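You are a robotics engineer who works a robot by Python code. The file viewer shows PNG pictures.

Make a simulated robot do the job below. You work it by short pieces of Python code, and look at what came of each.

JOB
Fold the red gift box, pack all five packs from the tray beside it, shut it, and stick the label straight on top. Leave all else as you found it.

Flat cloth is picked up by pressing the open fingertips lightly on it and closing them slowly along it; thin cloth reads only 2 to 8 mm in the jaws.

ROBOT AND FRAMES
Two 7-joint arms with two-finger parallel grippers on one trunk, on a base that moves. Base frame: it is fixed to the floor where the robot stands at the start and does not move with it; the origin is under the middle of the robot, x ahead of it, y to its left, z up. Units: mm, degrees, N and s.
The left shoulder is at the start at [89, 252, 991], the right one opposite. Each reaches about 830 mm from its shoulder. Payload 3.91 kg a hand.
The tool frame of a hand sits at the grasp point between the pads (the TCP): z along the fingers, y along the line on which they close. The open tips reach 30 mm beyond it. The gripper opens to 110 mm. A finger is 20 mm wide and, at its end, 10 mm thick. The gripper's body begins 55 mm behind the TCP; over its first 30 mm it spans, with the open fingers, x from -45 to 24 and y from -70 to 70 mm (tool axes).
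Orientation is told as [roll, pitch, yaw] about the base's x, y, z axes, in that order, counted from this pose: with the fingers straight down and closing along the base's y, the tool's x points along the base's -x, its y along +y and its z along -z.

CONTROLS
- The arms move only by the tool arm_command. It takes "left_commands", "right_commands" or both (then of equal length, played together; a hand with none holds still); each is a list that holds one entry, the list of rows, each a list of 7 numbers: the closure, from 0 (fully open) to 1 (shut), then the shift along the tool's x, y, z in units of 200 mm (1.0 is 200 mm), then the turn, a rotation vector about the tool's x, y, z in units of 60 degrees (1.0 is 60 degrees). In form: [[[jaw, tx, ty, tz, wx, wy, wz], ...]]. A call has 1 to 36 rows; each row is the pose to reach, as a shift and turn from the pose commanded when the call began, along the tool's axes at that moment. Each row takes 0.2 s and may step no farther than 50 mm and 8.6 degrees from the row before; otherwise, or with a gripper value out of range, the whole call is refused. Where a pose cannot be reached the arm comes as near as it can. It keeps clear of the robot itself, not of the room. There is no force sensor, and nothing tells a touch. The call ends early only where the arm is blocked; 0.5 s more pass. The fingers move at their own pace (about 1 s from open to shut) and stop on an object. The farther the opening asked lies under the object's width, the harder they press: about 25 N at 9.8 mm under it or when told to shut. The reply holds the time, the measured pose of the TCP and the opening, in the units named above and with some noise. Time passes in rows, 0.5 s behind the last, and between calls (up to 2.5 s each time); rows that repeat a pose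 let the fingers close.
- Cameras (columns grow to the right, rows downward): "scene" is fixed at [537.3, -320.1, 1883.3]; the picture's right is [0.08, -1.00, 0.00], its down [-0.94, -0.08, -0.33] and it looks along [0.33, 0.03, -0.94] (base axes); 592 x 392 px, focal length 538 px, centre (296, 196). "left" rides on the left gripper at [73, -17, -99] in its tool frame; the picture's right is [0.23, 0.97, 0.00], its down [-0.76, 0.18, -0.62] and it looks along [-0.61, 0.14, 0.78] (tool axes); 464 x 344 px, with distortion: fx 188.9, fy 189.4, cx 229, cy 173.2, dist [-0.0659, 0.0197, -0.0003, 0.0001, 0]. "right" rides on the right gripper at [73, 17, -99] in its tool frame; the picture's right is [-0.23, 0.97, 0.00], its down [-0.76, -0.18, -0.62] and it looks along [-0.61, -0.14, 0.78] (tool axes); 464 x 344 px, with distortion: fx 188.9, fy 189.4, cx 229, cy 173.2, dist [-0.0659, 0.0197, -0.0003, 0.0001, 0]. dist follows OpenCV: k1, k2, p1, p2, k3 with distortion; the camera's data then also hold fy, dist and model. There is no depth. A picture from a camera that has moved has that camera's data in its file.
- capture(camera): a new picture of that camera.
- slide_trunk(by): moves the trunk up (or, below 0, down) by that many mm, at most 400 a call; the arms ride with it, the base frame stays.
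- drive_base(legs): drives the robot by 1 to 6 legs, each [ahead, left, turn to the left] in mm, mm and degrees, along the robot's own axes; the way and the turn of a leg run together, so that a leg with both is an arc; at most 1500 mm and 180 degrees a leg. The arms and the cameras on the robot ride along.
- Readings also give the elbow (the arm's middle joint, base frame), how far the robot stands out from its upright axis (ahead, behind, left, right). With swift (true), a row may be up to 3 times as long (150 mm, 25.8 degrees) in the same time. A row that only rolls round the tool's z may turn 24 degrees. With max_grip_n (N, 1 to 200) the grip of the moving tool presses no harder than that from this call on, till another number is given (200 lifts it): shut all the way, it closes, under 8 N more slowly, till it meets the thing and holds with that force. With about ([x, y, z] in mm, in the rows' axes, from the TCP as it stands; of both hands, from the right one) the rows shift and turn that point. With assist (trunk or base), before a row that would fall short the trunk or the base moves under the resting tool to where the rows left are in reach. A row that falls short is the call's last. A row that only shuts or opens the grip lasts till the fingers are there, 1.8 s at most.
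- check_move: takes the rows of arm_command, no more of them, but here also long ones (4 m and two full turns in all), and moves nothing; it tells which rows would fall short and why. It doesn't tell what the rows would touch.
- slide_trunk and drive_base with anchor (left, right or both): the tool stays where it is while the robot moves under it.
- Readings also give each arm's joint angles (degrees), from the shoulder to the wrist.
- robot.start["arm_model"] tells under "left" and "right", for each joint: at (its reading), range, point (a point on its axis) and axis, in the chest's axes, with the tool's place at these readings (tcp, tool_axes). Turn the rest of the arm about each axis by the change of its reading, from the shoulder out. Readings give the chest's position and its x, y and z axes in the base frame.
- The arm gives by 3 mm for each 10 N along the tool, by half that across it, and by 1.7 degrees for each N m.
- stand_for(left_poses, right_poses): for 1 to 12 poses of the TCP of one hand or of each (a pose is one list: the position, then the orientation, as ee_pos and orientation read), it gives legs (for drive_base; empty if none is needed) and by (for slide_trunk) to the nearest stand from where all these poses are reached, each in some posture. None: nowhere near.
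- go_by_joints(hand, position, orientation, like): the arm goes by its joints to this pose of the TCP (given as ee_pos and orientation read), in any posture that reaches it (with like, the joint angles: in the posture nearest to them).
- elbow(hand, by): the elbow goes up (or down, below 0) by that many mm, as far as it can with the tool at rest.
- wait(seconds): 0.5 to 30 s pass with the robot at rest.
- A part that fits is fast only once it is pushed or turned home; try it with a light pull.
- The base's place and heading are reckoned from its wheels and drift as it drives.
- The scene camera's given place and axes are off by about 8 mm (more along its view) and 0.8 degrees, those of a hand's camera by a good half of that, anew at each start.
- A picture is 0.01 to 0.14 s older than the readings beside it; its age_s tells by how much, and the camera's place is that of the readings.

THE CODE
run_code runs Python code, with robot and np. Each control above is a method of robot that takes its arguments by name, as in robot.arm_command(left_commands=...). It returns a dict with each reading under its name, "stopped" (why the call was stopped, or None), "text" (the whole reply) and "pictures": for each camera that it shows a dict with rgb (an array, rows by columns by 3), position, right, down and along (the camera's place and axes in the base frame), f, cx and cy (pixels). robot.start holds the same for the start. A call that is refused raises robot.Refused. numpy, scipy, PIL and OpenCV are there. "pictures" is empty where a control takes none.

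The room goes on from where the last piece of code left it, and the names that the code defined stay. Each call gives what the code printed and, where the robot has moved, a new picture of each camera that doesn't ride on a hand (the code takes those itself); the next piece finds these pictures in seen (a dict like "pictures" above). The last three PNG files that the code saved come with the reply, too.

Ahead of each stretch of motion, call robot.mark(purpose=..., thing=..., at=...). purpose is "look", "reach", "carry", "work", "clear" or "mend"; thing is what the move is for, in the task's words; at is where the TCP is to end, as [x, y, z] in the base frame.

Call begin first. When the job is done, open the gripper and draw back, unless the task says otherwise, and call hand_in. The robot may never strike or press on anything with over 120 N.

Request:
begin()

```text
The code runs in /workdir/runs/start0.
time: 0.0
left_ee_pos: [425.1, 85.1, 1037.1]
left_orientation: [0.0, 0.1, 0.1]
left_width: 110.0
left_joint angles: [141.4, 23.0, -65.2, 103.8, 113.0, -115.2, 89.2]
left_elbow: [392.3, 357.0, 1085.1]
right_ee_pos: [424.7, -258.6, 958.0]
right_orientation: [0.0, 0.0, 0.0]
right_width: 110.1
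right_joint angles: [127.1, 54.1, -60.7, 120.6, -73.2, 115.2, -109.5]
right_elbow: [307.8, -503.0, 1009.6]
trunk travel left (down, up): [-250.0, 264.0]
robot x, y, heading: [-0.4, -0.9, -0.1]
stands out: [483.0, 321.0, 426.0, 581.0]
chest position: [74.0, -0.4, 1002.8]
chest axes: [[0.8068, 0.0, -0.5908], [0.0, 1.0, 0.0], [0.5908, 0.0, 0.8068]]
at 0 s; pictures: scene
```

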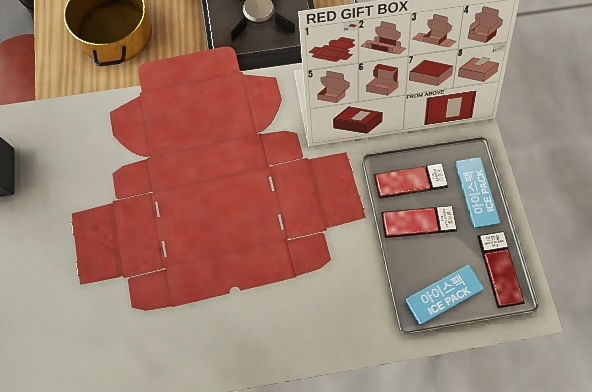

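```python
import numpy as np, cv2, json
from PIL import Image
print(robot.start.keys())
for k,v in robot.start.items():
    if k not in('pictures','text'): print(k, v)
def save(p,name,s=1):
    im=Image.fromarray(p['rgb'])
    if s!=1: im=im.resize((int(im.width*s),int(im.height*s)),Image.LANCZOS)
    im.save(name)
P={}
for c in ['scene','left','right']:
    r=robot.capture(camera=c)
    P[c]=r['pictures'][c]
    print(c,{k:v for k,v in P[c].items() if k!='rgb'})
    save(P[c],c+'.png',3 if c=='scene' else 2.5)
```

```text
dict_keys(['stopped', 'text', 'time', 'left_ee_pos', 'left_orientation', 'left_width', 'left_joint angles', 'left_elbow', 'right_ee_pos', 'right_orientation', 'right_width', 'right_joint angles', 'right_elbow', 'trunk travel left (down, up)', 'robot x, y, heading', 'stands out', 'chest position', 'chest axes', 'pictures', 'arm_model'])
stopped None
time 0.0
left_ee_pos [425.1, 85.1, 1037.1]
left_orientation [0.0, 0.1, 0.1]
left_width 110.0
left_joint angles [141.4, 23.0, -65.2, 103.8, 113.0, -115.2, 89.2]
left_elbow [392.3, 357.0, 1085.1]
right_ee_pos [424.7, -258.6, 958.0]
right_orientation [0.0, 0.0, 0.0]
right_width 110.1
right_joint angles [127.1, 54.1, -60.7, 120.6, -73.2, 115.2, -109.5]
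right_elbow [307.8, -503.0, 1009.6]
trunk travel left (down, up) [-250.0, 264.0]
robot x, y, heading [-0.4, -0.9, -0.1]
stands out [483.0, 321.0, 426.0, 581.0]
chest position [74.0, -0.4, 1002.8]
chest axes [[0.8068, 0.0, -0.5908], [0.0, 1.0, 0.0], [0.5908, 0.0, 0.8068]]
arm_model {'left': {'at': [141.4, 22.99, -65.23, 103.81, 112.96, -115.17, 89.17], 'range': [[-66.0, 170.0], [-23.0, 147.0], [-147.0, 147.0], [2.0, 144.0], [-164.0, 164.0], [-115.0, 115.0], [-172.0, 172.0]], 'point': [[20.0, 182.0, 0.0], [20.0, 252.0, 0.0], [77.3, 291.0, 71.8], [208.0, 356.9, 255.6], [200.3, 273.3, 314.9], [150.2, 84.3, 388.3], [182.6, 84.3, 343.9]], 'axis': [[0.0, -1.0, 0.0], [-0.7815, 0.0, 0.6239], [-0.5744, -0.3905, -0.7194], [0.8117, -0.3857, -0.4387], [0.2402, 0.9049, -0.3513], [-0.8069, -0.0151, -0.5905], [-0.5906, 0.0, 0.807]], 'slides': [False, False, False, False, False, False, False], 'tcp': [262.4, 84.3, 235.0], 'tool_axes': [[-0.807, -0.0005, -0.5906], [-0.0004, 1.0, -0.0004], [0.5906, 0.0, -0.807]]}, 'right': {'at': [127.05, 54.06, -60.73, 120.64, -73.24, 115.16, -109.54], 'range': [[-66.0, 170.0], [-23.0, 147.0], [-147.0, 147.0], [2.0, 144.0], [-164.0, 164.0], [-115.0, 115.0], [-172.0, 172.0]], 'point': [[20.0, -182.0, 0.0], [20.0, -252.0, 0.0], [66.8, -332.8, 35.3], [184.0, -506.1, 142.2], [199.5, -435.3, 215.1], [198.0, -257.1, 324.0], [230.5, -257.1, 279.7]], 'axis': [[0.0, -1.0, 0.0], [0.6026, 0.0, -0.7981], [0.4684, -0.8096, 0.3537], [-0.8416, -0.287, 0.4577], [-0.0072, 0.8531, 0.5217], [-0.7599, 0.3345, -0.5574], [0.5914, -0.0002, -0.8064]], 'slides': [False, False, False, False, False, False, False], 'tcp': [310.3, -257.1, 170.8], 'tool_axes': [[-0.8064, 0.0, -0.5914], [0.0001, 1.0, -0.0002], [0.5914, -0.0002, -0.8064]]}}
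scene {'position': array([ 537.3, -320.1, 1883.3]), 'right': array([ 0.0818, -0.9966,  0.    ]), 'down': array([-0.9405, -0.0772, -0.3309]), 'along': array([ 0.3298,  0.0271, -0.9437]), 'f': 538.5, 'cx': 296.0, 'cy': 196.0, 'age_s': 0.087}
left {'position': array([ 350.8,   66.3, 1136.9]), 'right': array([-2.278e-01,  9.737e-01, -6.000e-04]), 'down': array([0.761 , 0.1784, 0.6236]), 'along': array([ 0.6074,  0.1416, -0.7817]), 'f': 188.9, 'cx': 229.0, 'cy': 173.2, 'fy': 189.4, 'dist': array([-0.0659,  0.0197, -0.0003,  0.0001,  0.    ]), 'model': 'radial', 'age_s': 0.029}
right {'position': array([ 351. , -240.8, 1054.4]), 'right': array([ 0.2279,  0.9737, -0.001 ]), 'down': array([ 0.7612, -0.1775,  0.6238]), 'along': array([ 0.6071, -0.1429, -0.7816]), 'f': 188.9, 'cx': 229.0, 'cy': 173.2, 'fy': 189.4, 'dist': array([-0.0659,  0.0197, -0.0003,  0.0001,  0.    ]), 'model': 'radial', 'age_s': 0.029}
at 0 s; pictures: scene.png, left.png, right.png
```

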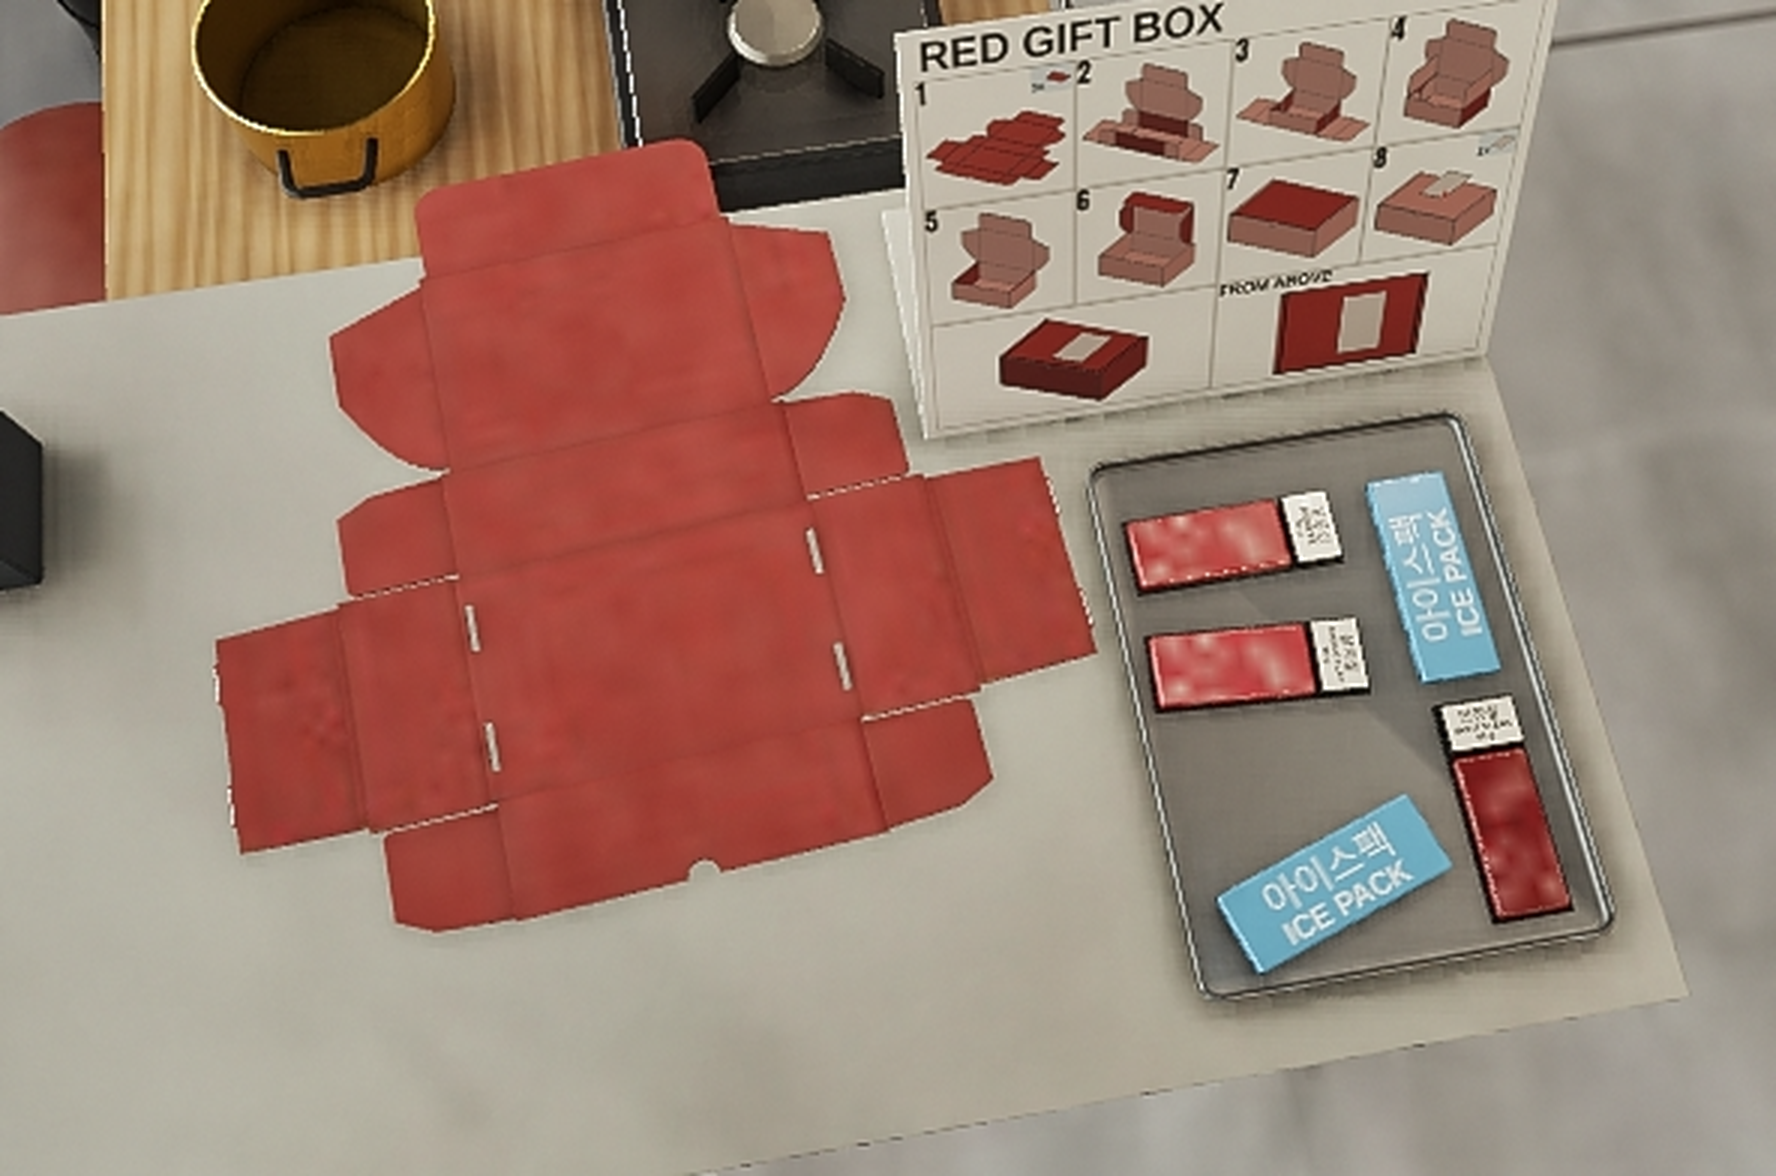

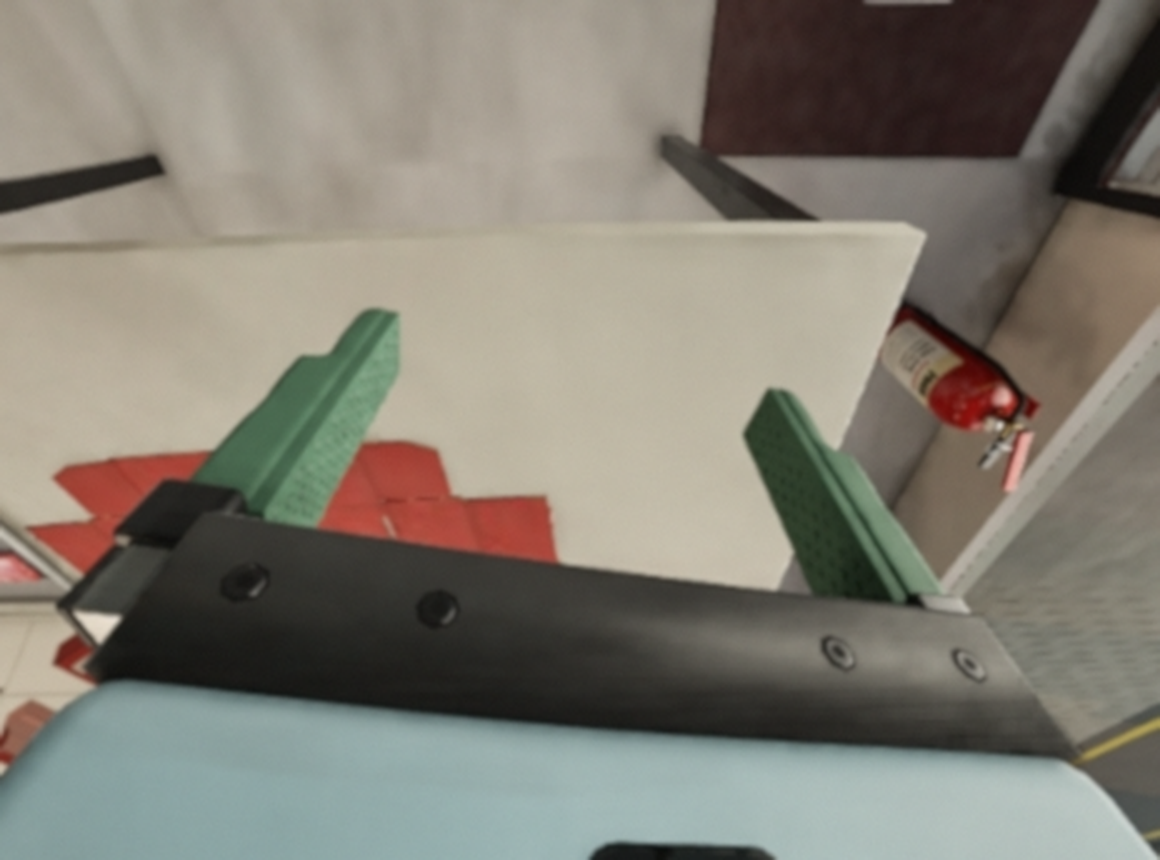

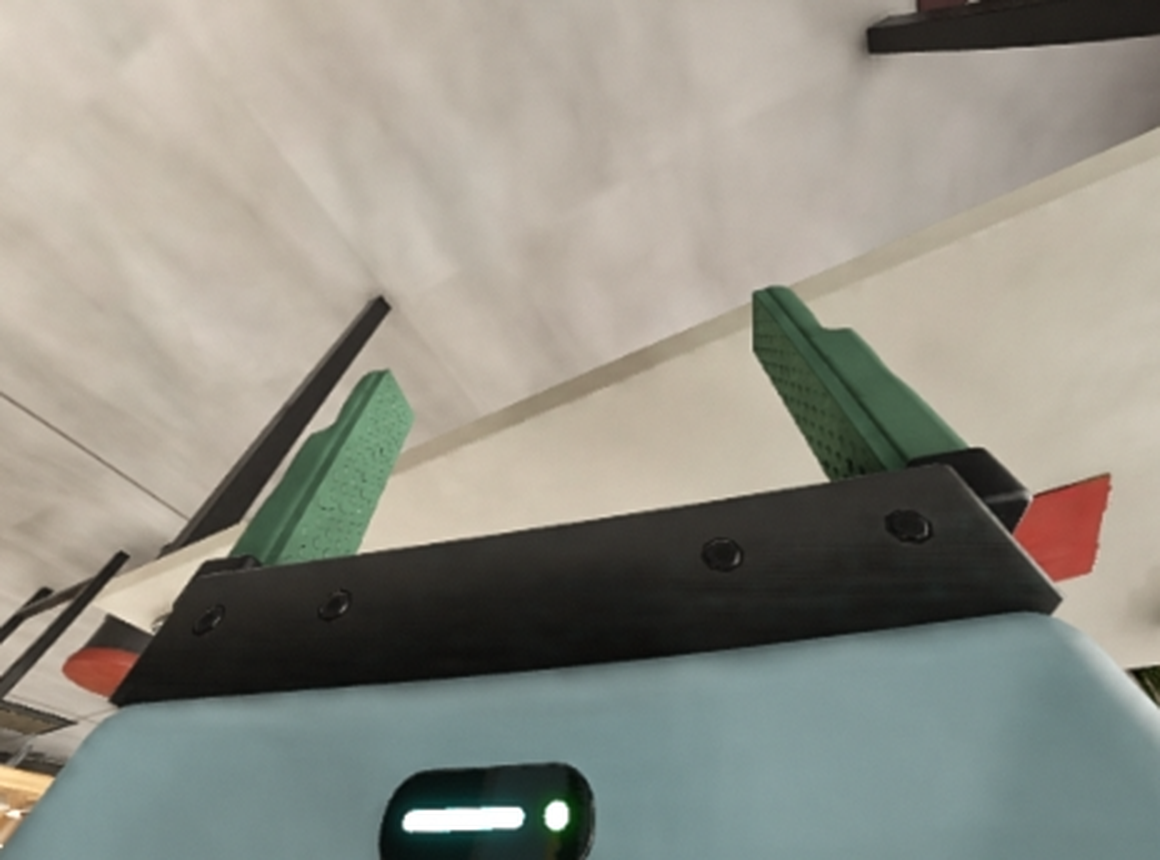

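```python
def avg(c,n=8):
    acc=None
    for i in range(n):
        p=robot.capture(camera=c)['pictures'][c]
        acc=p['rgb'].astype(float) if acc is None else acc+p['rgb']
    p=dict(p); p['rgb']=np.clip(acc/n+.5,0,255).astype(np.uint8); return p
S0=avg('scene',10)
def crop(p,box,s,name):
    im=Image.fromarray(p['rgb']).crop(box); im=im.resize((int(im.width*s),int(im.height*s)),Image.BICUBIC); im.save(name)
crop(S0,(290,0,525,150),7,'card.png')
crop(S0,(60,30,380,330),4.5,'blank.png')
print(robot.capture(camera='scene')['time'] if 'time' in robot.capture(camera='scene') else None)
```

```text
None
at 0 s; pictures: card.png, blank.png
```

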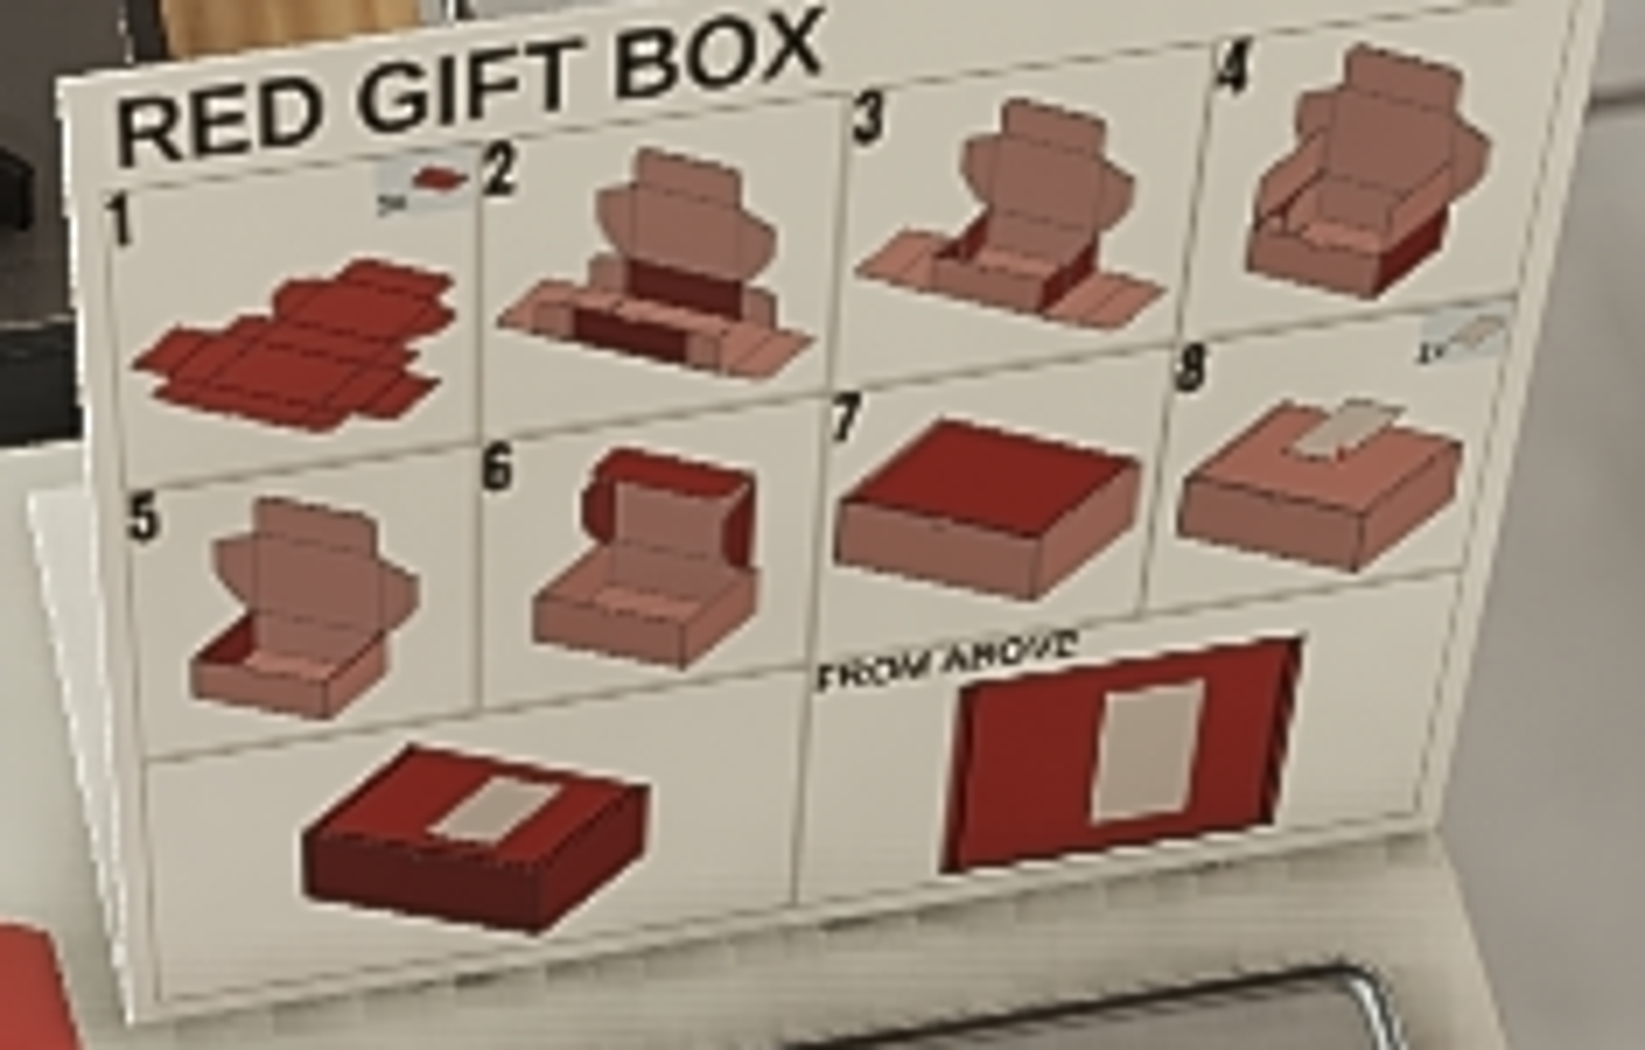

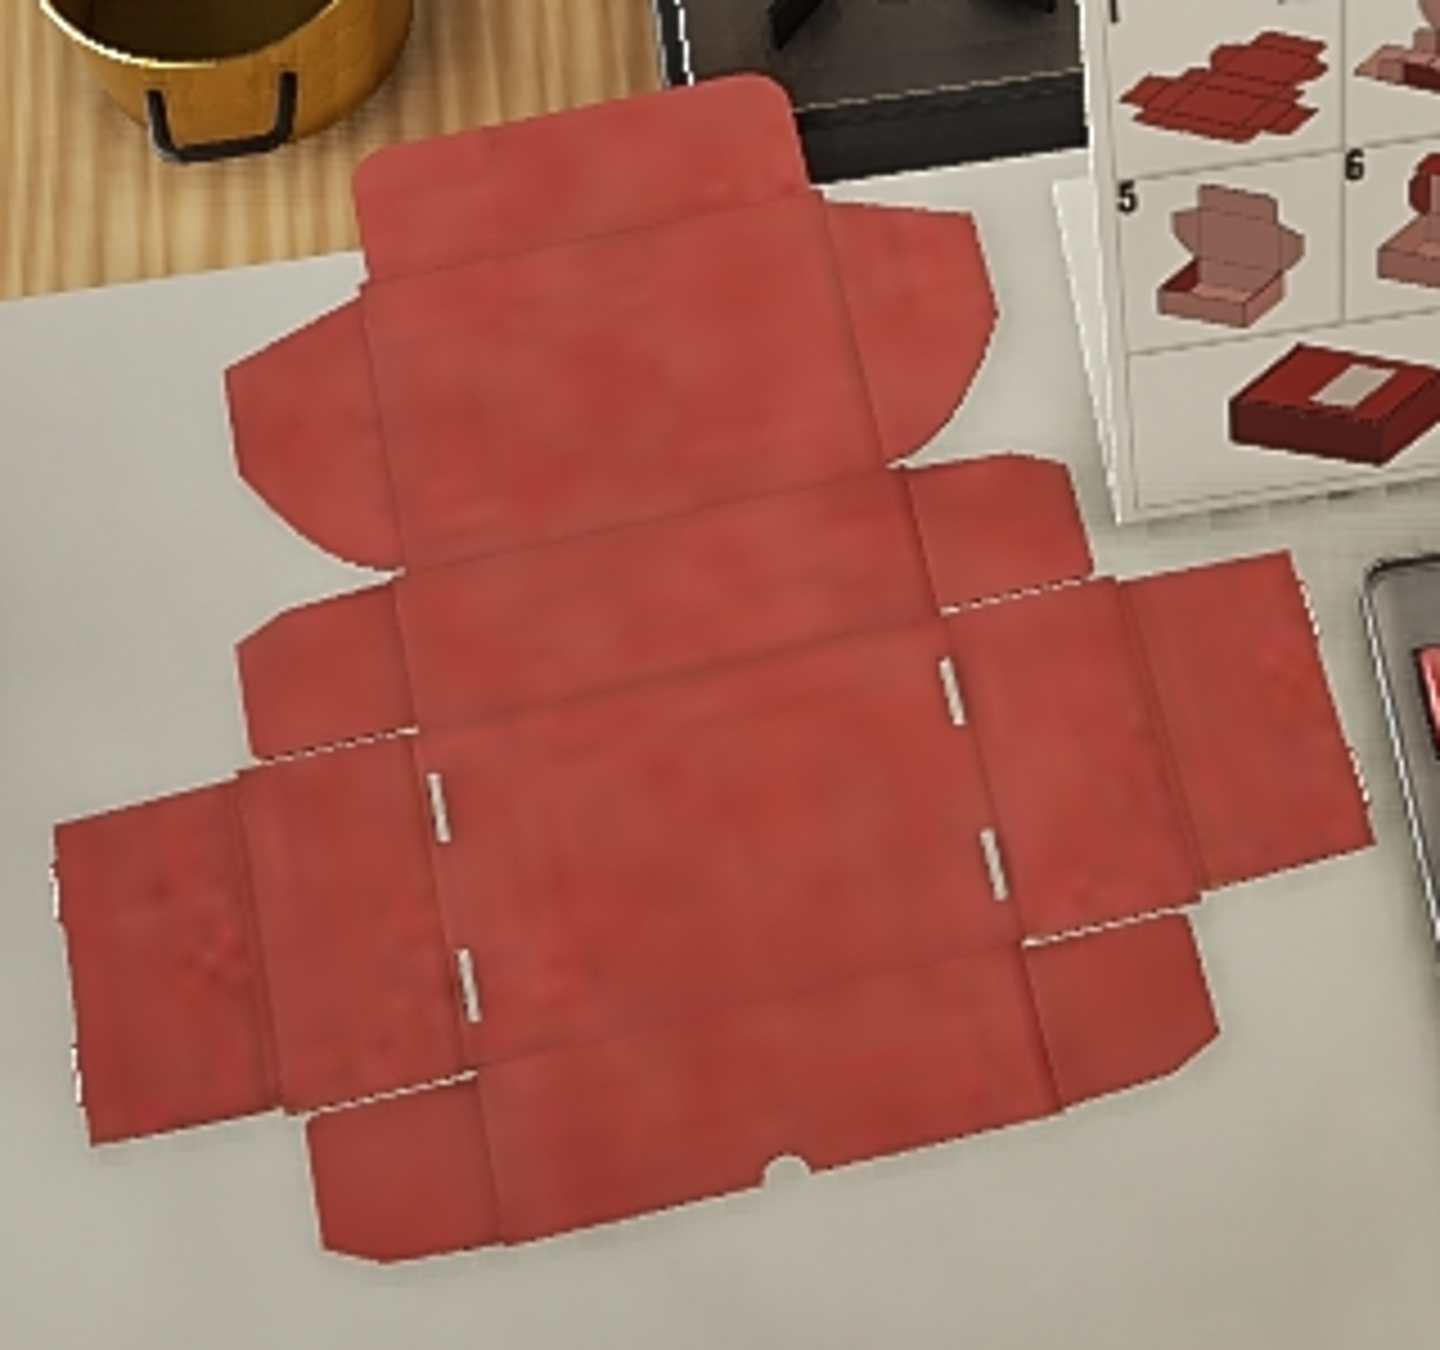

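```python
def ray(p,u,v):
    if 'dist' in p:
        K=np.array([[p['f'],0,p['cx']],[0,p['fy'],p['cy']],[0,0,1.]])
        x,y=cv2.undistortPointsIter(np.array([[[u,v]]],float),K,np.array(p['dist'],float),None,None,(3,50,1e-8))[0,0]
    else:
        x=(u-p['cx'])/p['f']; y=(v-p['cy'])/p['f']
    d=np.array(p['along'])+x*np.array(p['right'])+y*np.array(p['down'])
    return np.array(p['position'],float),d/np.linalg.norm(d)
def onz(p,u,v,z):
    o,d=ray(p,u,v); return o+d*(z-o[2])/d[2]
def proj(p,X):
    X=np.atleast_2d(np.array(X,float))-np.array(p['position'])
    z=X@np.array(p['along']); x=X@np.array(p['right'])/z; y=X@np.array(p['down'])/z
    if 'dist' in p:
        k1,k2,p1,p2,k3=p['dist']; r2=x*x+y*y; s=1+k1*r2+k2*r2*r2
        x,y=x*s+2*p1*x*y+p2*(r2+2*x*x), y*s+p1*(r2+2*y*y)+2*p2*x*y
        return np.c_[p['f']*x+p['cx'],p['fy']*y+p['cy']]
    return np.c_[p['f']*x+p['cx'],p['f']*y+p['cy']]
def tri(obs):
    A=np.zeros((3,3));b=np.zeros(3);R=[]
    for p,u,v in obs:
        o,d=ray(p,u,v);M=np.eye(3)-np.outer(d,d);A+=M;b+=M@o;R.append((o,M))
    X=np.linalg.solve(A,b); return X,[round(float(np.linalg.norm(M@(X-o))),1) for o,M in R]
L0=avg('left');R0=avg('right')
crop(L0,(0,160,240,260),6,'l.png'); crop(R0,(380,170,464,260),8,'r.png')
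sb=lambda x,y:(S0,60+x/4.5-.5,30+y/4.5-.5)
l=lambda x,y:(L0,x/2.5-.5,y/2.5-.5)
r_=lambda x,y:(R0,x/2.5-.5,y/2.5-.5)
print(tri([sb(91,1146),l(548,496)]))
print(tri([sb(91,1146),r_(1111,474)]))
print(tri([sb(91,1146),l(548,496),r_(1111,474)]))
print(tri([sb(54,826),r_(1091,572)]))
print(tri([sb(324,1249),l(437,449)]))
print(tri([sb(1220,1031),l(53,476)]))
```

```text
(array([689.97035146, 122.24419574, 809.2094576 ]), [3.9, 3.9])
(array([696.031177  , 131.84473022, 789.16723343]), [3.3, 3.3])
(array([693.60970041, 124.22954274, 797.90649975]), [6.4, 5.7, 5.2])
(array([844.15786108, 179.82648374, 790.48095815]), [4.6, 4.6])
(array([652.72057842,  10.89663255, 810.48450561]), [4.0, 4.0])
(array([ 780.66839606, -372.69517714,  810.71296693]), [3.9, 3.9])
at 0 s; pictures: l.png, r.png
```

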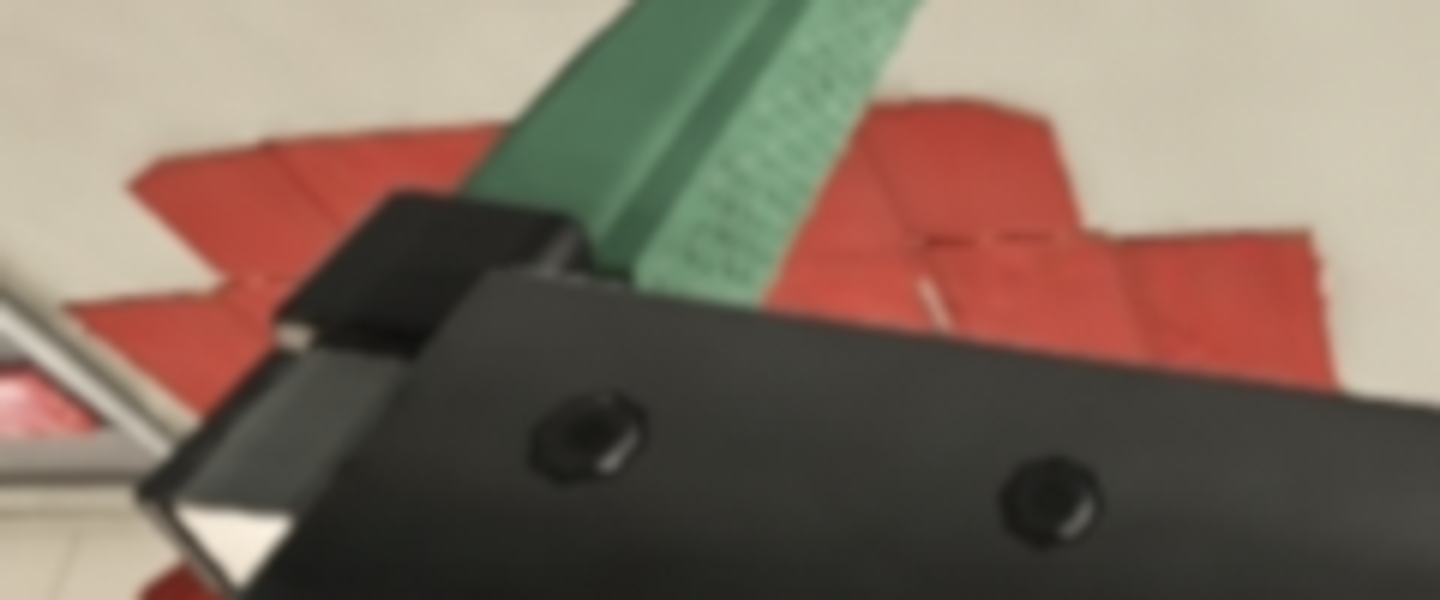

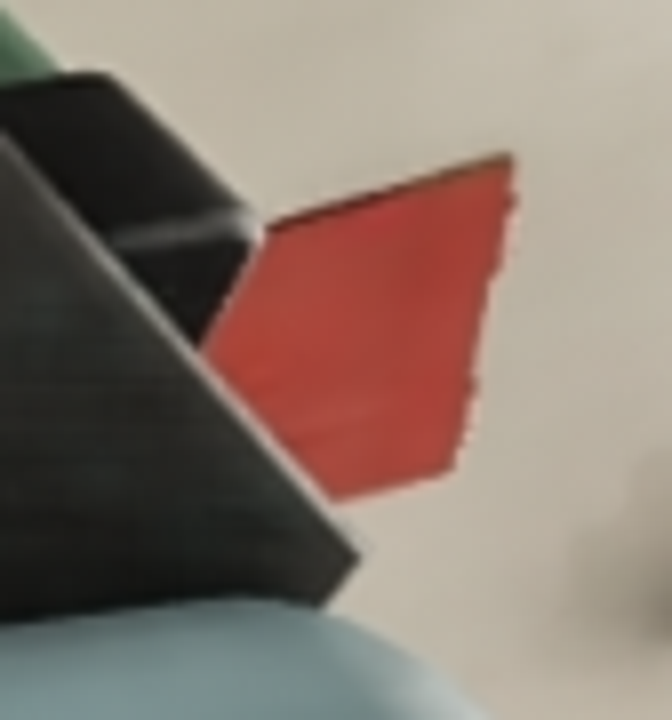

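```python
np.set_printoptions(precision=1,suppress=True,linewidth=160)
pts={'bNL':(478,1068),'bNR':(1022,940),'bFR':(942,617),'bFL':(416,735),
'fwL':(502,1245),'fwR':(1061,1109),'notch':(786,1155),'bwL':(394,575),'bwR':(903,467),
'lidFL':(361,287),'lidFR':(822,190),'tuckL':(352,165),'tuckR':(785,75),
'swL_N':(285,1113),'swL_F':(238,771),'iwL_N':(91,1146),'iwL_F':(54,826),
'swR_N':(1200,900),'swR_F':(1114,577),'iwR_N':(1377,843),'iwR_F':(1288,549),
'earNL_a':(305,1120),'earNL_b':(324,1249),'earNL_c':(385,1263),'earNR_a':(1188,914),'earNR_b':(1220,1031),'earNR_c':(1178,1072),
'earFL_a':(253,758),'earFL_b':(235,648),'earFR_a':(1094,573),'earFR_b':(1068,465),
'wingL_a':(223,372),'wingL_b':(238,472),'wingR_a':(973,212),'wingR_b':(998,313),
'slotLN0':(475,1021),'slotLN1':(463,950),'slotLF0':(444,841),'slotLF1':(433,773),'slotRN0':(1001,899),'slotRN1':(987,829),'slotRF0':(959,724),'slotRF1':(944,657)}
Z=785
W={k:onz(*sb(*v),Z) for k,v in pts.items()}
c=(W['bNL']+W['bNR']+W['bFR']+W['bFL'])/4
ey=(W['bNL']-W['bNR']+W['bFL']-W['bFR']);ey/=np.linalg.norm(ey);ex=np.array([ey[1],-ey[0],0])
print(c,np.degrees(np.arctan2(ex[1],ex[0])))
for k,v in W.items(): print(k,v[:2],np.array([(v-c)@ex,(v-c)@ey]))
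s3=lambda x,y:(S0,x/3-.5,y/3-.5)
for n,q in {'tabNR':(1688,994),'tabN':(680,1175),'tabF_L':(0,315),'tabF':(890,192),'tabR':(1490,365),'cardL':(925,438),'cardR':(1485,357),'blk':(42,584),'blk2':(0,589)}.items(): print(n,onz(*s3(*q),Z))
for z in (770,780,790,800):
    print(z,onz(*l(922,232),z),onz(*l(0,247),z),onz(*l(780,585),z),onz(*r_(1160,150),z),onz(*r_(400,472),z))
```

```text
[ 864.3 -127.5  785. ] 18.36011551503979
bNL [744.6 -33. ] [-83.9 127.4]
bNR [ 825.4 -276.6] [ -84.  -129.2]
bFR [ 984.6 -223.3] [  84.  -128.8]
bFL [902.9  23. ] [ 83.9 130.7]
fwL [665.9 -56.7] [-166.1  129.7]
fwR [ 747.6 -301.3] [-165.6 -128.2]
notch [ 716.4 -178.7] [-156.5   -2. ]
bwL [984.8  48. ] [169.6 128.6]
bwR [1063.8 -195.8] [ 167.8 -127.7]
lidFL [1142.8   92.8] [333.7 121.4]
lidFR [1219.4 -137.1] [ 334.  -120.9]
tuckL [1214.3  110.4] [407.1 115.6]
tuckR [1288.  -109.3] [ 407.8 -116.2]
swL_N [716.8  51.4] [-83.7 216.3]
swL_F [877.8 104.8] [ 85.9 216.2]
iwL_N [694.6 136.4] [-77.9 303.9]
iwL_F [843.4 186.5] [ 79.  304.6]
swR_N [ 851.5 -358.3] [ -84.9 -215. ]
swR_F [1012.7 -305.6] [  84.7 -215.8]
iwR_N [ 886.3 -440.1] [ -77.6 -303.6]
iwR_F [1034.8 -390.3] [  79.  -303.1]
earNL_a [714.3  41.7] [-89.1 207.8]
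earNL_b [657.6  22.5] [-149.   207.4]
earNL_c [653.7  -5.9] [-161.6  181.8]
earNR_a [ 844.3 -353.1] [ -90.1 -207.8]
earNR_b [ 789.7 -371.5] [-147.7 -208. ]
earNR_c [ 769.  -353.4] [-161.7 -184.4]
earFL_a [884.9  98.9] [ 90.8 208.4]
earFL_b [940.2 118.5] [149.5 209.6]
earFR_a [1014.1 -295.6] [  89.1 -206.8]
earFR_b [1071.6 -278.1] [ 149.3 -208.2]
wingL_a [1088.6  154. ] [301.5 196.5]
wingL_b [1033.8  135.5] [243.7 196.2]
wingR_a [1212.7 -216.9] [ 302.5 -194.6]
wingR_b [1154.5 -235.3] [ 241.5 -193.8]
slotLN0 [766.2 -28.1] [-61.8 125.3]
slotLN1 [799.2 -17. ] [-27.  125.4]
slotLF0 [851.2   0.7] [ 27.8 125.8]
slotLF1 [884.4  11.6] [ 62.8 125.7]
slotRN0 [ 844.3 -265. ] [ -62.3 -124.2]
slotRN1 [ 878.1 -255.3] [ -27.2 -125.6]
slotRF0 [ 929.8 -236.9] [  27.7 -124.5]
slotRF1 [ 963.8 -226.3] [  63.2 -125.1]
tabNR [ 681.5 -838.8  785. ]
tabN [ 514.9 -187.6  785. ]
tabF_L [1087.5  408.8  785. ]
tabF [1252.2 -261.8  785. ]
tabR [1137.9 -727.   785. ]
cardL [1042.5 -305.1  785. ]
cardR [1144.4 -723.5  785. ]
blk [875.3 321.  785. ]
blk2 [869.1 350.2 785. ]
770 [383.5 346.7 770. ] [ 555.9 -351.   770. ] [827.4 466.7 770. ] [453.5  59.4 770. ] [ 578.1 -442.6  770. ]
780 [382.6 339.1 780. ] [ 550.4 -339.6  780. ] [814.4 455.8 780. ] [449.9  48.8 780. ] [ 570.1 -435.5  780. ]
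790 [381.7 331.4 790. ] [ 544.8 -328.2  790. ] [801.4 444.9 790. ] [446.3  38.3 790. ] [ 562.1 -428.4  790. ]
800 [380.8 323.8 800. ] [ 539.2 -316.9  800. ] [788.4 434.  800. ] [442.7  27.7 800. ] [ 554.2 -421.3  800. ]
at 0 s; pictures: none, as the robot has not moved
```

```python
from scipy.spatial.transform import Rotation as Rot, Slerp
R0T=np.diag([-1.,1,-1])
def rpy2R(o): return Rot.from_euler('xyz',o,degrees=True).as_matrix()@R0T
def R2rpy(R): return Rot.from_matrix(R@R0T.T).as_euler('xyz',degrees=True)
AM=robot.start['arm_model']
def fk(h,q,chest=None,full=False):
    m=AM[h];R=np.eye(3);t=np.zeros(3);pts=[];axs=[]
    for i in range(7):
        a=np.array(m['axis'][i]);a=a/np.linalg.norm(a);p=np.array(m['point'][i])
        pts.append(R@p+t);axs.append(R@a)
        Ri=Rot.from_rotvec(a*np.radians(q[i]-m['at'][i])).as_matrix()
        t=t+R@(p-Ri@p);R=R@Ri
    X=R@np.array(m['tcp'])+t;T=R@np.array(m['tool_axes']).T
    pts=np.array(pts);axs=np.array(axs)
    if chest is not None:
        cp,cR=chest;X=cp+cR@X;T=cR@T;pts=cp+pts@cR.T;axs=axs@cR.T
    return (X,T,pts,axs) if full else (X,T)
st=robot.start
ch=(np.array(st['chest position']),np.array(st['chest axes']).T)
for h in('left','right'):
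    X,T,p,a=fk(h,st[h+'_joint angles'],ch,True);print(X,R2rpy(T));print(p)
def pose(u,v,z,yaw=18.4,pitch=0,roll=0): 
    X=c+ex*u+ey*v; return [X[0],X[1],z,roll,pitch,yaw]
for lp,rp in [([pose(0,60,815)],[pose(-170,0,815)]),([pose(0,60,815),pose(0,310,815),pose(180,200,815)],[pose(-170,0,815),pose(0,-310,815),pose(180,-200,815)]),([pose(0,60,815),pose(0,310,815),pose(330,200,815),pose(80,100,1000)],[pose(-170,0,815),pose(0,-310,815),pose(330,-200,815)])]:
    r=robot.stand_for(left_poses=lp,right_poses=rp);print(r['text'] if r else r)
```

```text
[ 424.5   84.  1037.5] [-0.   0.   0.1]
[[  90.1  181.6  991. ]
 [  90.1  251.6  991. ]
 [ 178.8  290.6 1015.1]
 [ 392.8  356.6 1086.1]
 [ 421.6  273.  1138.6]
 [ 424.6   84.  1227.5]
 [ 424.5   84.  1172.5]]
[ 425.3 -257.9  957.8] [-0.  -0.1 -0.1]
[[  90.1 -182.4  991. ]
 [  90.1 -252.4  991. ]
 [ 148.7 -333.2  991.9]
 [ 306.3 -506.7 1009. ]
 [ 361.9 -436.  1058.8]
 [ 425.1 -257.9 1147.7]
 [ 425.2 -257.9 1092.8]]
legs: [[300.0, -150.0, 0.0]]
by: 0.0
legs: [[450.0, -225.0, 0.0], [0.0, 0.0, 15.0]]
by: 100.0
legs: None
by: None
at 0 s; pictures: scene
```

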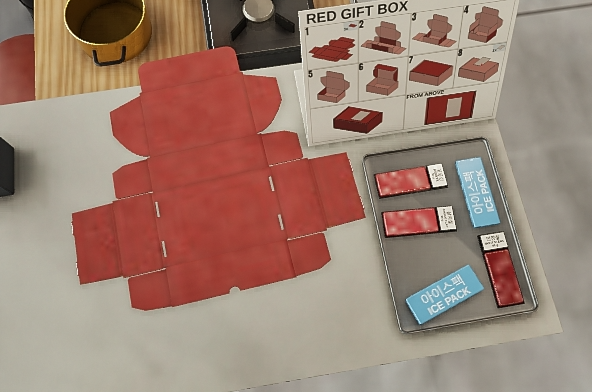

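```python
for u in (100,200,260,320,380):
    r=robot.stand_for(left_poses=[pose(u,130,815)],right_poses=[pose(u,-130,815)])
    print(u,r['text'].replace('\n',' '))
```

```text
100 legs: [[450.0, -150.0, 0.0], [0.0, 0.0, 15.0]] by: 100.0
200 legs: [[450.0, -150.0, 0.0], [0.0, 0.0, 15.0]] by: 100.0
260 legs: None by: None
320 legs: None by: None
380 legs: None by: None
at 0 s; pictures: scene
```

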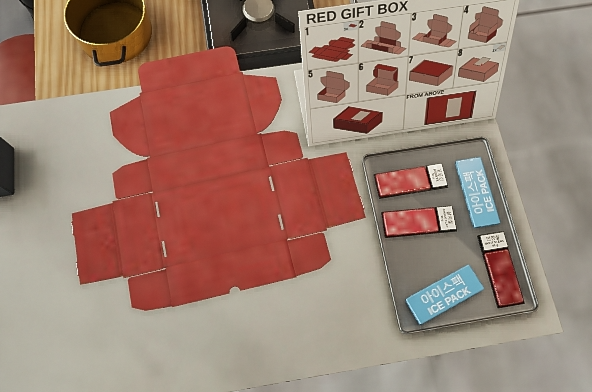

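```python
def rodr(a,t):
    K=np.array([[0,-a[2],a[1]],[a[2],0,-a[0]],[-a[1],a[0],0]]);return np.eye(3)+np.sin(t)*K+(1-np.cos(t))*K@K
AMn={h:dict(ax=[np.array(a)/np.linalg.norm(a) for a in AM[h]['axis']],pt=np.array(AM[h]['point']),at=np.array(AM[h]['at']),tcp=np.array(AM[h]['tcp']),T=np.array(AM[h]['tool_axes']).T,rg=np.array(AM[h]['range'])) for h in AM}
def fk(h,q,chest):
    m=AMn[h];cp,cR=chest;R=cR.copy();t=cp.copy();pts=np.zeros((7,3));axs=np.zeros((7,3));d=np.radians(np.array(q)-m['at'])
    for i in range(7):
        a=m['ax'][i];p=m['pt'][i];pts[i]=R@p+t;axs[i]=R@a
        Ri=rodr(a,d[i]);t=t+R@(p-Ri@p);R=R@Ri
    return R@m['tcp']+t,R@m['T'],pts,axs
def ik(h,X,T,chest,q0,it=60,center=0.05):
    m=AMn[h];q=np.array(q0,float);lo,hi=m['rg'].T;mid=(lo+hi)/2;half=(hi-lo)/2
    for k in range(it):
        x,t,p,a=fk(h,q,chest)
        e=np.r_[(X-x)/200,Rot.from_matrix(T@t.T).as_rotvec()]
        J=np.r_[np.cross(a,x-p).T/200,a.T]
        s=(q-mid)/half
        w=1/(1+ 30*np.clip(np.abs(s),0,1)**20)
        Jw=J*w;Ji=w[:,None]*(Jw.T@np.linalg.inv(Jw@Jw.T+1e-3*np.eye(6)))
        g=-s**7*center*(3 if k<it-12 else 0)
        dq=Ji@e+(np.eye(7)-Ji@J)@g
        n=np.abs(dq).max()
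        if n>.3:dq*=.3/n
        q=np.clip(q+np.degrees(dq),lo,hi)
    x,t,p,a=fk(h,q,chest)
    return q,np.linalg.norm(X-x),np.degrees(Rot.from_matrix(T@t.T).magnitude()),np.minimum(q-lo,hi-q).min(),p[3]
for dz in (0,100,200):
    chz=(ch[0]+[0,0,dz],ch[1]);print('dz',dz)
    for h in('left','right'):
      s=1 if h=='left' else -1
      for X,o in [((450,60*s,815),(0,0,0)),((300,0,815),(0,-30,0)),((450,300*s,815),(-30*s,0,0)),((450,100*s,950),(0,0,0)),((550,100*s,1050),(0,0,0)),((600,0,900),(0,0,0)),((650,200*s,815),(0,0,0)),((450,0,850),(0,0,-90*s)),((450,0,850),(0,0,90*s))]:
        q,e,a,mg,el=ik(h,np.array(X,float),rpy2R(o),chz,st[h+'_joint angles'])
        print(h,X,o,q.round(),round(e),round(a),'margin',round(mg),el.round())
```

```text
dz 0
left (450, 60, 815) (0, 0, 0) [133.  25. -95. 112.  95. -86.  87.] 0 0 margin 29 [ 403.  364. 1025.]
left (300, 0, 815) (0, -30, 0) [ 144.   -3. -100.  140.   74.  -94.  143.] 0 0 margin 4 [ 408.  207. 1084.]
left (450, 300, 815) (-30, 0, 0) [ 79.  70. -37. 117. 104. -84.  40.] 0 0 margin 27 [197. 558. 912.]
left (450, 100, 950) (0, 0, 0) [148.  31. -89. 110. 112. -95.  80.] 0 0 margin 20 [ 370.  396. 1103.]
left (550, 100, 1050) (0, 0, 0) [ 157.   20.  -95.   75.  117. -103.   57.] 0 0 margin 12 [ 368.  335. 1157.]
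left (600, 0, 900) (0, 0, 0) [141.   4. -97.  63. 106. -92.  58.] 0 0 margin 23 [ 414.  246. 1073.]
left (650, 200, 815) (0, 0, 0) [130.  28. -95.  69.  95. -88.  41.] 0 0 margin 27 [ 398.  379. 1011.]
left (450, 0, 850) (0, 0, -90) [137.  15. -93. 104. 100. -87.  -1.] 0 0 margin 28 [ 414.  306. 1050.]
left (450, 0, 850) (0, 0, 90) [ 166.    5. -125.  104.  128.  -58.  165.] 0 0 margin 4 [ 359.  254. 1189.]
right (450, -60, 815) (0, 0, 0) [133.  25. -95. 112. -85.  85. -93.] 0 0 margin 30 [ 403. -364. 1027.]
right (300, 0, 815) (0, -30, 0) [ 145.   -3. -101.  140. -105.   92.  -36.] 0 0 margin 4 [ 405. -206. 1094.]
right (450, -300, 815) (30, 0, 0) [  77.   69.  -33.  117.  -77.   86. -139.] 0 0 margin 27 [ 198. -556.  903.]
right (450, -100, 950) (0, 0, 0) [ 148.   31.  -89.  110.  -68.   95. -100.] 0 0 margin 20 [ 370. -396. 1104.]
right (550, -100, 1050) (0, 0, 0) [ 157.   19.  -95.   75.  -63.  103. -123.] 0 0 margin 12 [ 368. -335. 1157.]
right (600, 0, 900) (0, 0, 0) [ 142.    4.  -98.   63.  -73.   91. -122.] 0 0 margin 24 [ 413. -245. 1076.]
right (650, -200, 815) (0, 0, 0) [ 131.   27.  -95.   69.  -85.   88. -139.] 0 0 margin 27 [ 399. -379. 1012.]
right (450, 0, 850) (0, 0, 90) [ 122.   13.  -77.  106.  -92.  103. -172.] 6 6 margin 0 [ 420. -300.  972.]
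right (450, 0, 850) (0, 0, -90) [137.  14. -94. 104. -80.  86.  -1.] 0 0 margin 29 [ 414. -306. 1053.]
dz 100
left (450, 60, 815) (0, 0, 0) [118.  24. -96. 110.  80. -84.  87.] 0 0 margin 31 [ 402.  362. 1044.]
left (300, 0, 815) (0, -30, 0) [ 127.   -5. -115.  136.   54.  -97.  145.] 0 0 margin 8 [ 420.  197. 1081.]
left (450, 300, 815) (-30, 0, 0) [ 59.  63. -28. 113.  91. -81.  33.] 0 0 margin 31 [180. 541. 949.]
left (450, 100, 950) (0, 0, 0) [137.  32. -94. 115.  99. -88.  83.] 0 0 margin 27 [ 384.  401. 1146.]
left (550, 100, 1050) (0, 0, 0) [148.  24. -95.  87. 109. -95.  63.] 0 0 margin 20 [ 385.  359. 1205.]
left (600, 0, 900) (0, 0, 0) [129.   5. -94.  66.  94. -87.  61.] 0 0 margin 28 [ 424.  253. 1103.]
left (650, 200, 815) (0, 0, 0) [114.  26. -84.  66.  80. -86.  40.] 0 0 margin 29 [ 396.  373. 1030.]
left (450, 0, 850) (0, 0, -90) [124.  14. -96. 104.  86. -84.  -0.] 0 0 margin 31 [ 420.  305. 1075.]
left (450, 0, 850) (0, 0, 90) [  94.    9.  -63.  104.   61. -115.  171.] 0 0 margin 0 [378. 277. 923.]
right (450, -60, 815) (0, 0, 0) [120.  24. -98. 110. -99.  82. -93.] 0 0 margin 33 [ 403. -362. 1050.]
right (300, 0, 815) (0, -30, 0) [ 131.   -7. -117.  136. -124.   92.  -32.] 0 0 margin 8 [ 417. -185. 1106.]
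right (450, -300, 815) (30, 0, 0) [  60.   63.  -29.  113.  -88.   80. -147.] 0 0 margin 25 [ 181. -543.  953.]
right (450, -100, 950) (0, 0, 0) [138.  32. -94. 115. -80.  88. -97.] 0 0 margin 27 [ 384. -401. 1148.]
right (550, -100, 1050) (0, 0, 0) [ 148.   24.  -95.   87.  -70.   95. -117.] 0 0 margin 20 [ 385. -359. 1206.]
right (600, 0, 900) (0, 0, 0) [ 129.    5.  -96.   66.  -85.   86. -119.] 0 0 margin 28 [ 424. -253. 1106.]
right (650, -200, 815) (0, 0, 0) [ 118.   26.  -91.   66.  -95.   83. -140.] 0 0 margin 32 [ 398. -374. 1047.]
right (450, 0, 850) (0, 0, 90) [ 146.   11. -121.  106.  -81.   61. -172.] 38 11 margin 0 [ 406. -293. 1191.]
right (450, 0, 850) (0, 0, -90) [125.  14. -97. 104. -93.  83.  -0.] 0 0 margin 32 [ 420. -305. 1079.]
dz 200
left (450, 60, 815) (0, 0, 0) [100.  23. -92. 102.  64. -84.  81.] 0 0 margin 31 [ 375.  356. 1051.]
left (300, 0, 815) (0, -30, 0) [ 108.   -1. -123.  125.   34.  -98.  137.] 0 0 margin 17 [ 400.  221. 1070.]
left (450, 300, 815) (-30, 0, 0) [ 48.  51. -22. 104.  79. -81.  23.] 0 0 margin 34 [161. 503. 982.]
left (450, 100, 950) (0, 0, 0) [123.  32. -96. 115.  85. -84.  84.] 0 0 margin 29 [ 389.  401. 1173.]
left (550, 100, 1050) (0, 0, 0) [136.  26. -96.  92.  99. -88.  66.] 0 0 margin 27 [ 399.  369. 1244.]
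left (600, 0, 900) (0, 0, 0) [114.   4. -88.  63.  78. -86.  59.] 0 0 margin 27 [ 417.  246. 1119.]
left (650, 200, 815) (0, 0, 0) [ 95.  19. -60.  57.  55. -88.  30.] 0 0 margin 27 [ 373.  334. 1034.]
left (450, 0, 850) (0, 0, -90) [108.  14. -95.  98.  71. -83.  -4.] 0 0 margin 32 [ 403.  302. 1085.]
left (450, 0, 850) (0, 0, 90) [  81.    9.  -64.   98.   46. -108.  161.] 0 0 margin 7 [334. 276. 964.]
right (450, -60, 815) (0, 0, 0) [ 104.   23.  -96.  102. -113.   80.  -98.] 0 0 margin 35 [ 383. -355. 1068.]
right (300, 0, 815) (0, -30, 0) [ 113.   -5. -127.  125. -142.   94.  -37.] 0 0 margin 18 [ 407. -199. 1101.]
right (450, -300, 815) (30, 0, 0) [  65.   64.  -51.  104.  -90.   64. -155.] 0 0 margin 17 [ 188. -541. 1053.]
right (450, -100, 950) (0, 0, 0) [124.  31. -97. 115. -95.  84. -96.] 0 0 margin 29 [ 389. -400. 1176.]
right (550, -100, 1050) (0, 0, 0) [ 137.   26.  -96.   92.  -80.   88. -114.] 0 0 margin 27 [ 399. -369. 1246.]
right (600, 0, 900) (0, 0, 0) [ 116.    4.  -92.   63.  -98.   83. -121.] 0 0 margin 27 [ 419. -246. 1130.]
right (650, -200, 815) (0, 0, 0) [ 110.   22.  -94.   56.  -97.   73. -144.] 0 0 margin 28 [ 396. -349. 1098.]
right (450, 0, 850) (0, 0, 90) [ 134.    4. -125.  101.  -91.   55. -172.] 3 4 margin 0 [ 423. -254. 1217.]
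right (450, 0, 850) (0, 0, -90) [ 110.   13.  -98.   98. -107.   81.   -3.] 0 0 margin 34 [ 406. -301. 1095.]
at 0 s; pictures: none, as the robot has not moved
```

```python
def show(r,keys=('time','stopped','left_ee_pos','left_orientation','left_width','right_ee_pos','right_orientation','right_width')):
    print({k:r.get(k) for k in keys})
robot.mark(purpose='reach',thing='red gift box',at=[693,-52,1037])
r=robot.drive_base(legs=[[271,-316,18.4]])
print(r['text']); ST=r
S1=avg('scene',6);L1=avg('left',4);R1=avg('right',4)
save(S1,'scene.png',2.5);save(L1,'left.png',2.5);save(R1,'right.png',2.5)
```

```text
time: 3.7
left_ee_pos: [698.1, -48.8, 1037.7]
left_orientation: [-0.1, -0.1, 18.9]
left_width: 110.0
left_joint angles: [141.4, 23.0, -65.2, 103.8, 113.0, -115.2, 89.2]
left_elbow: [577.1, 198.7, 1086.4]
right_ee_pos: [808.2, -371.7, 957.0]
right_orientation: [0.0, -0.1, 18.8]
right_width: 110.1
right_joint angles: [127.1, 54.1, -60.7, 120.6, -73.2, 115.2, -109.5]
right_elbow: [778.0, -642.1, 1009.0]
trunk travel left (down, up): [-250.0, 264.0]
robot x, y, heading: [322.6, -264.0, 18.5]
stands out: [483.0, 321.0, 426.0, 581.0]
chest position: [393.6, -240.6, 1002.7]
chest axes: [[0.7637, 0.2599, -0.591], [-0.3221, 0.9467, 0.0001], [0.5595, 0.1903, 0.8067]]
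at 4 s; pictures: scene, scene.png, left.png, right.png
```

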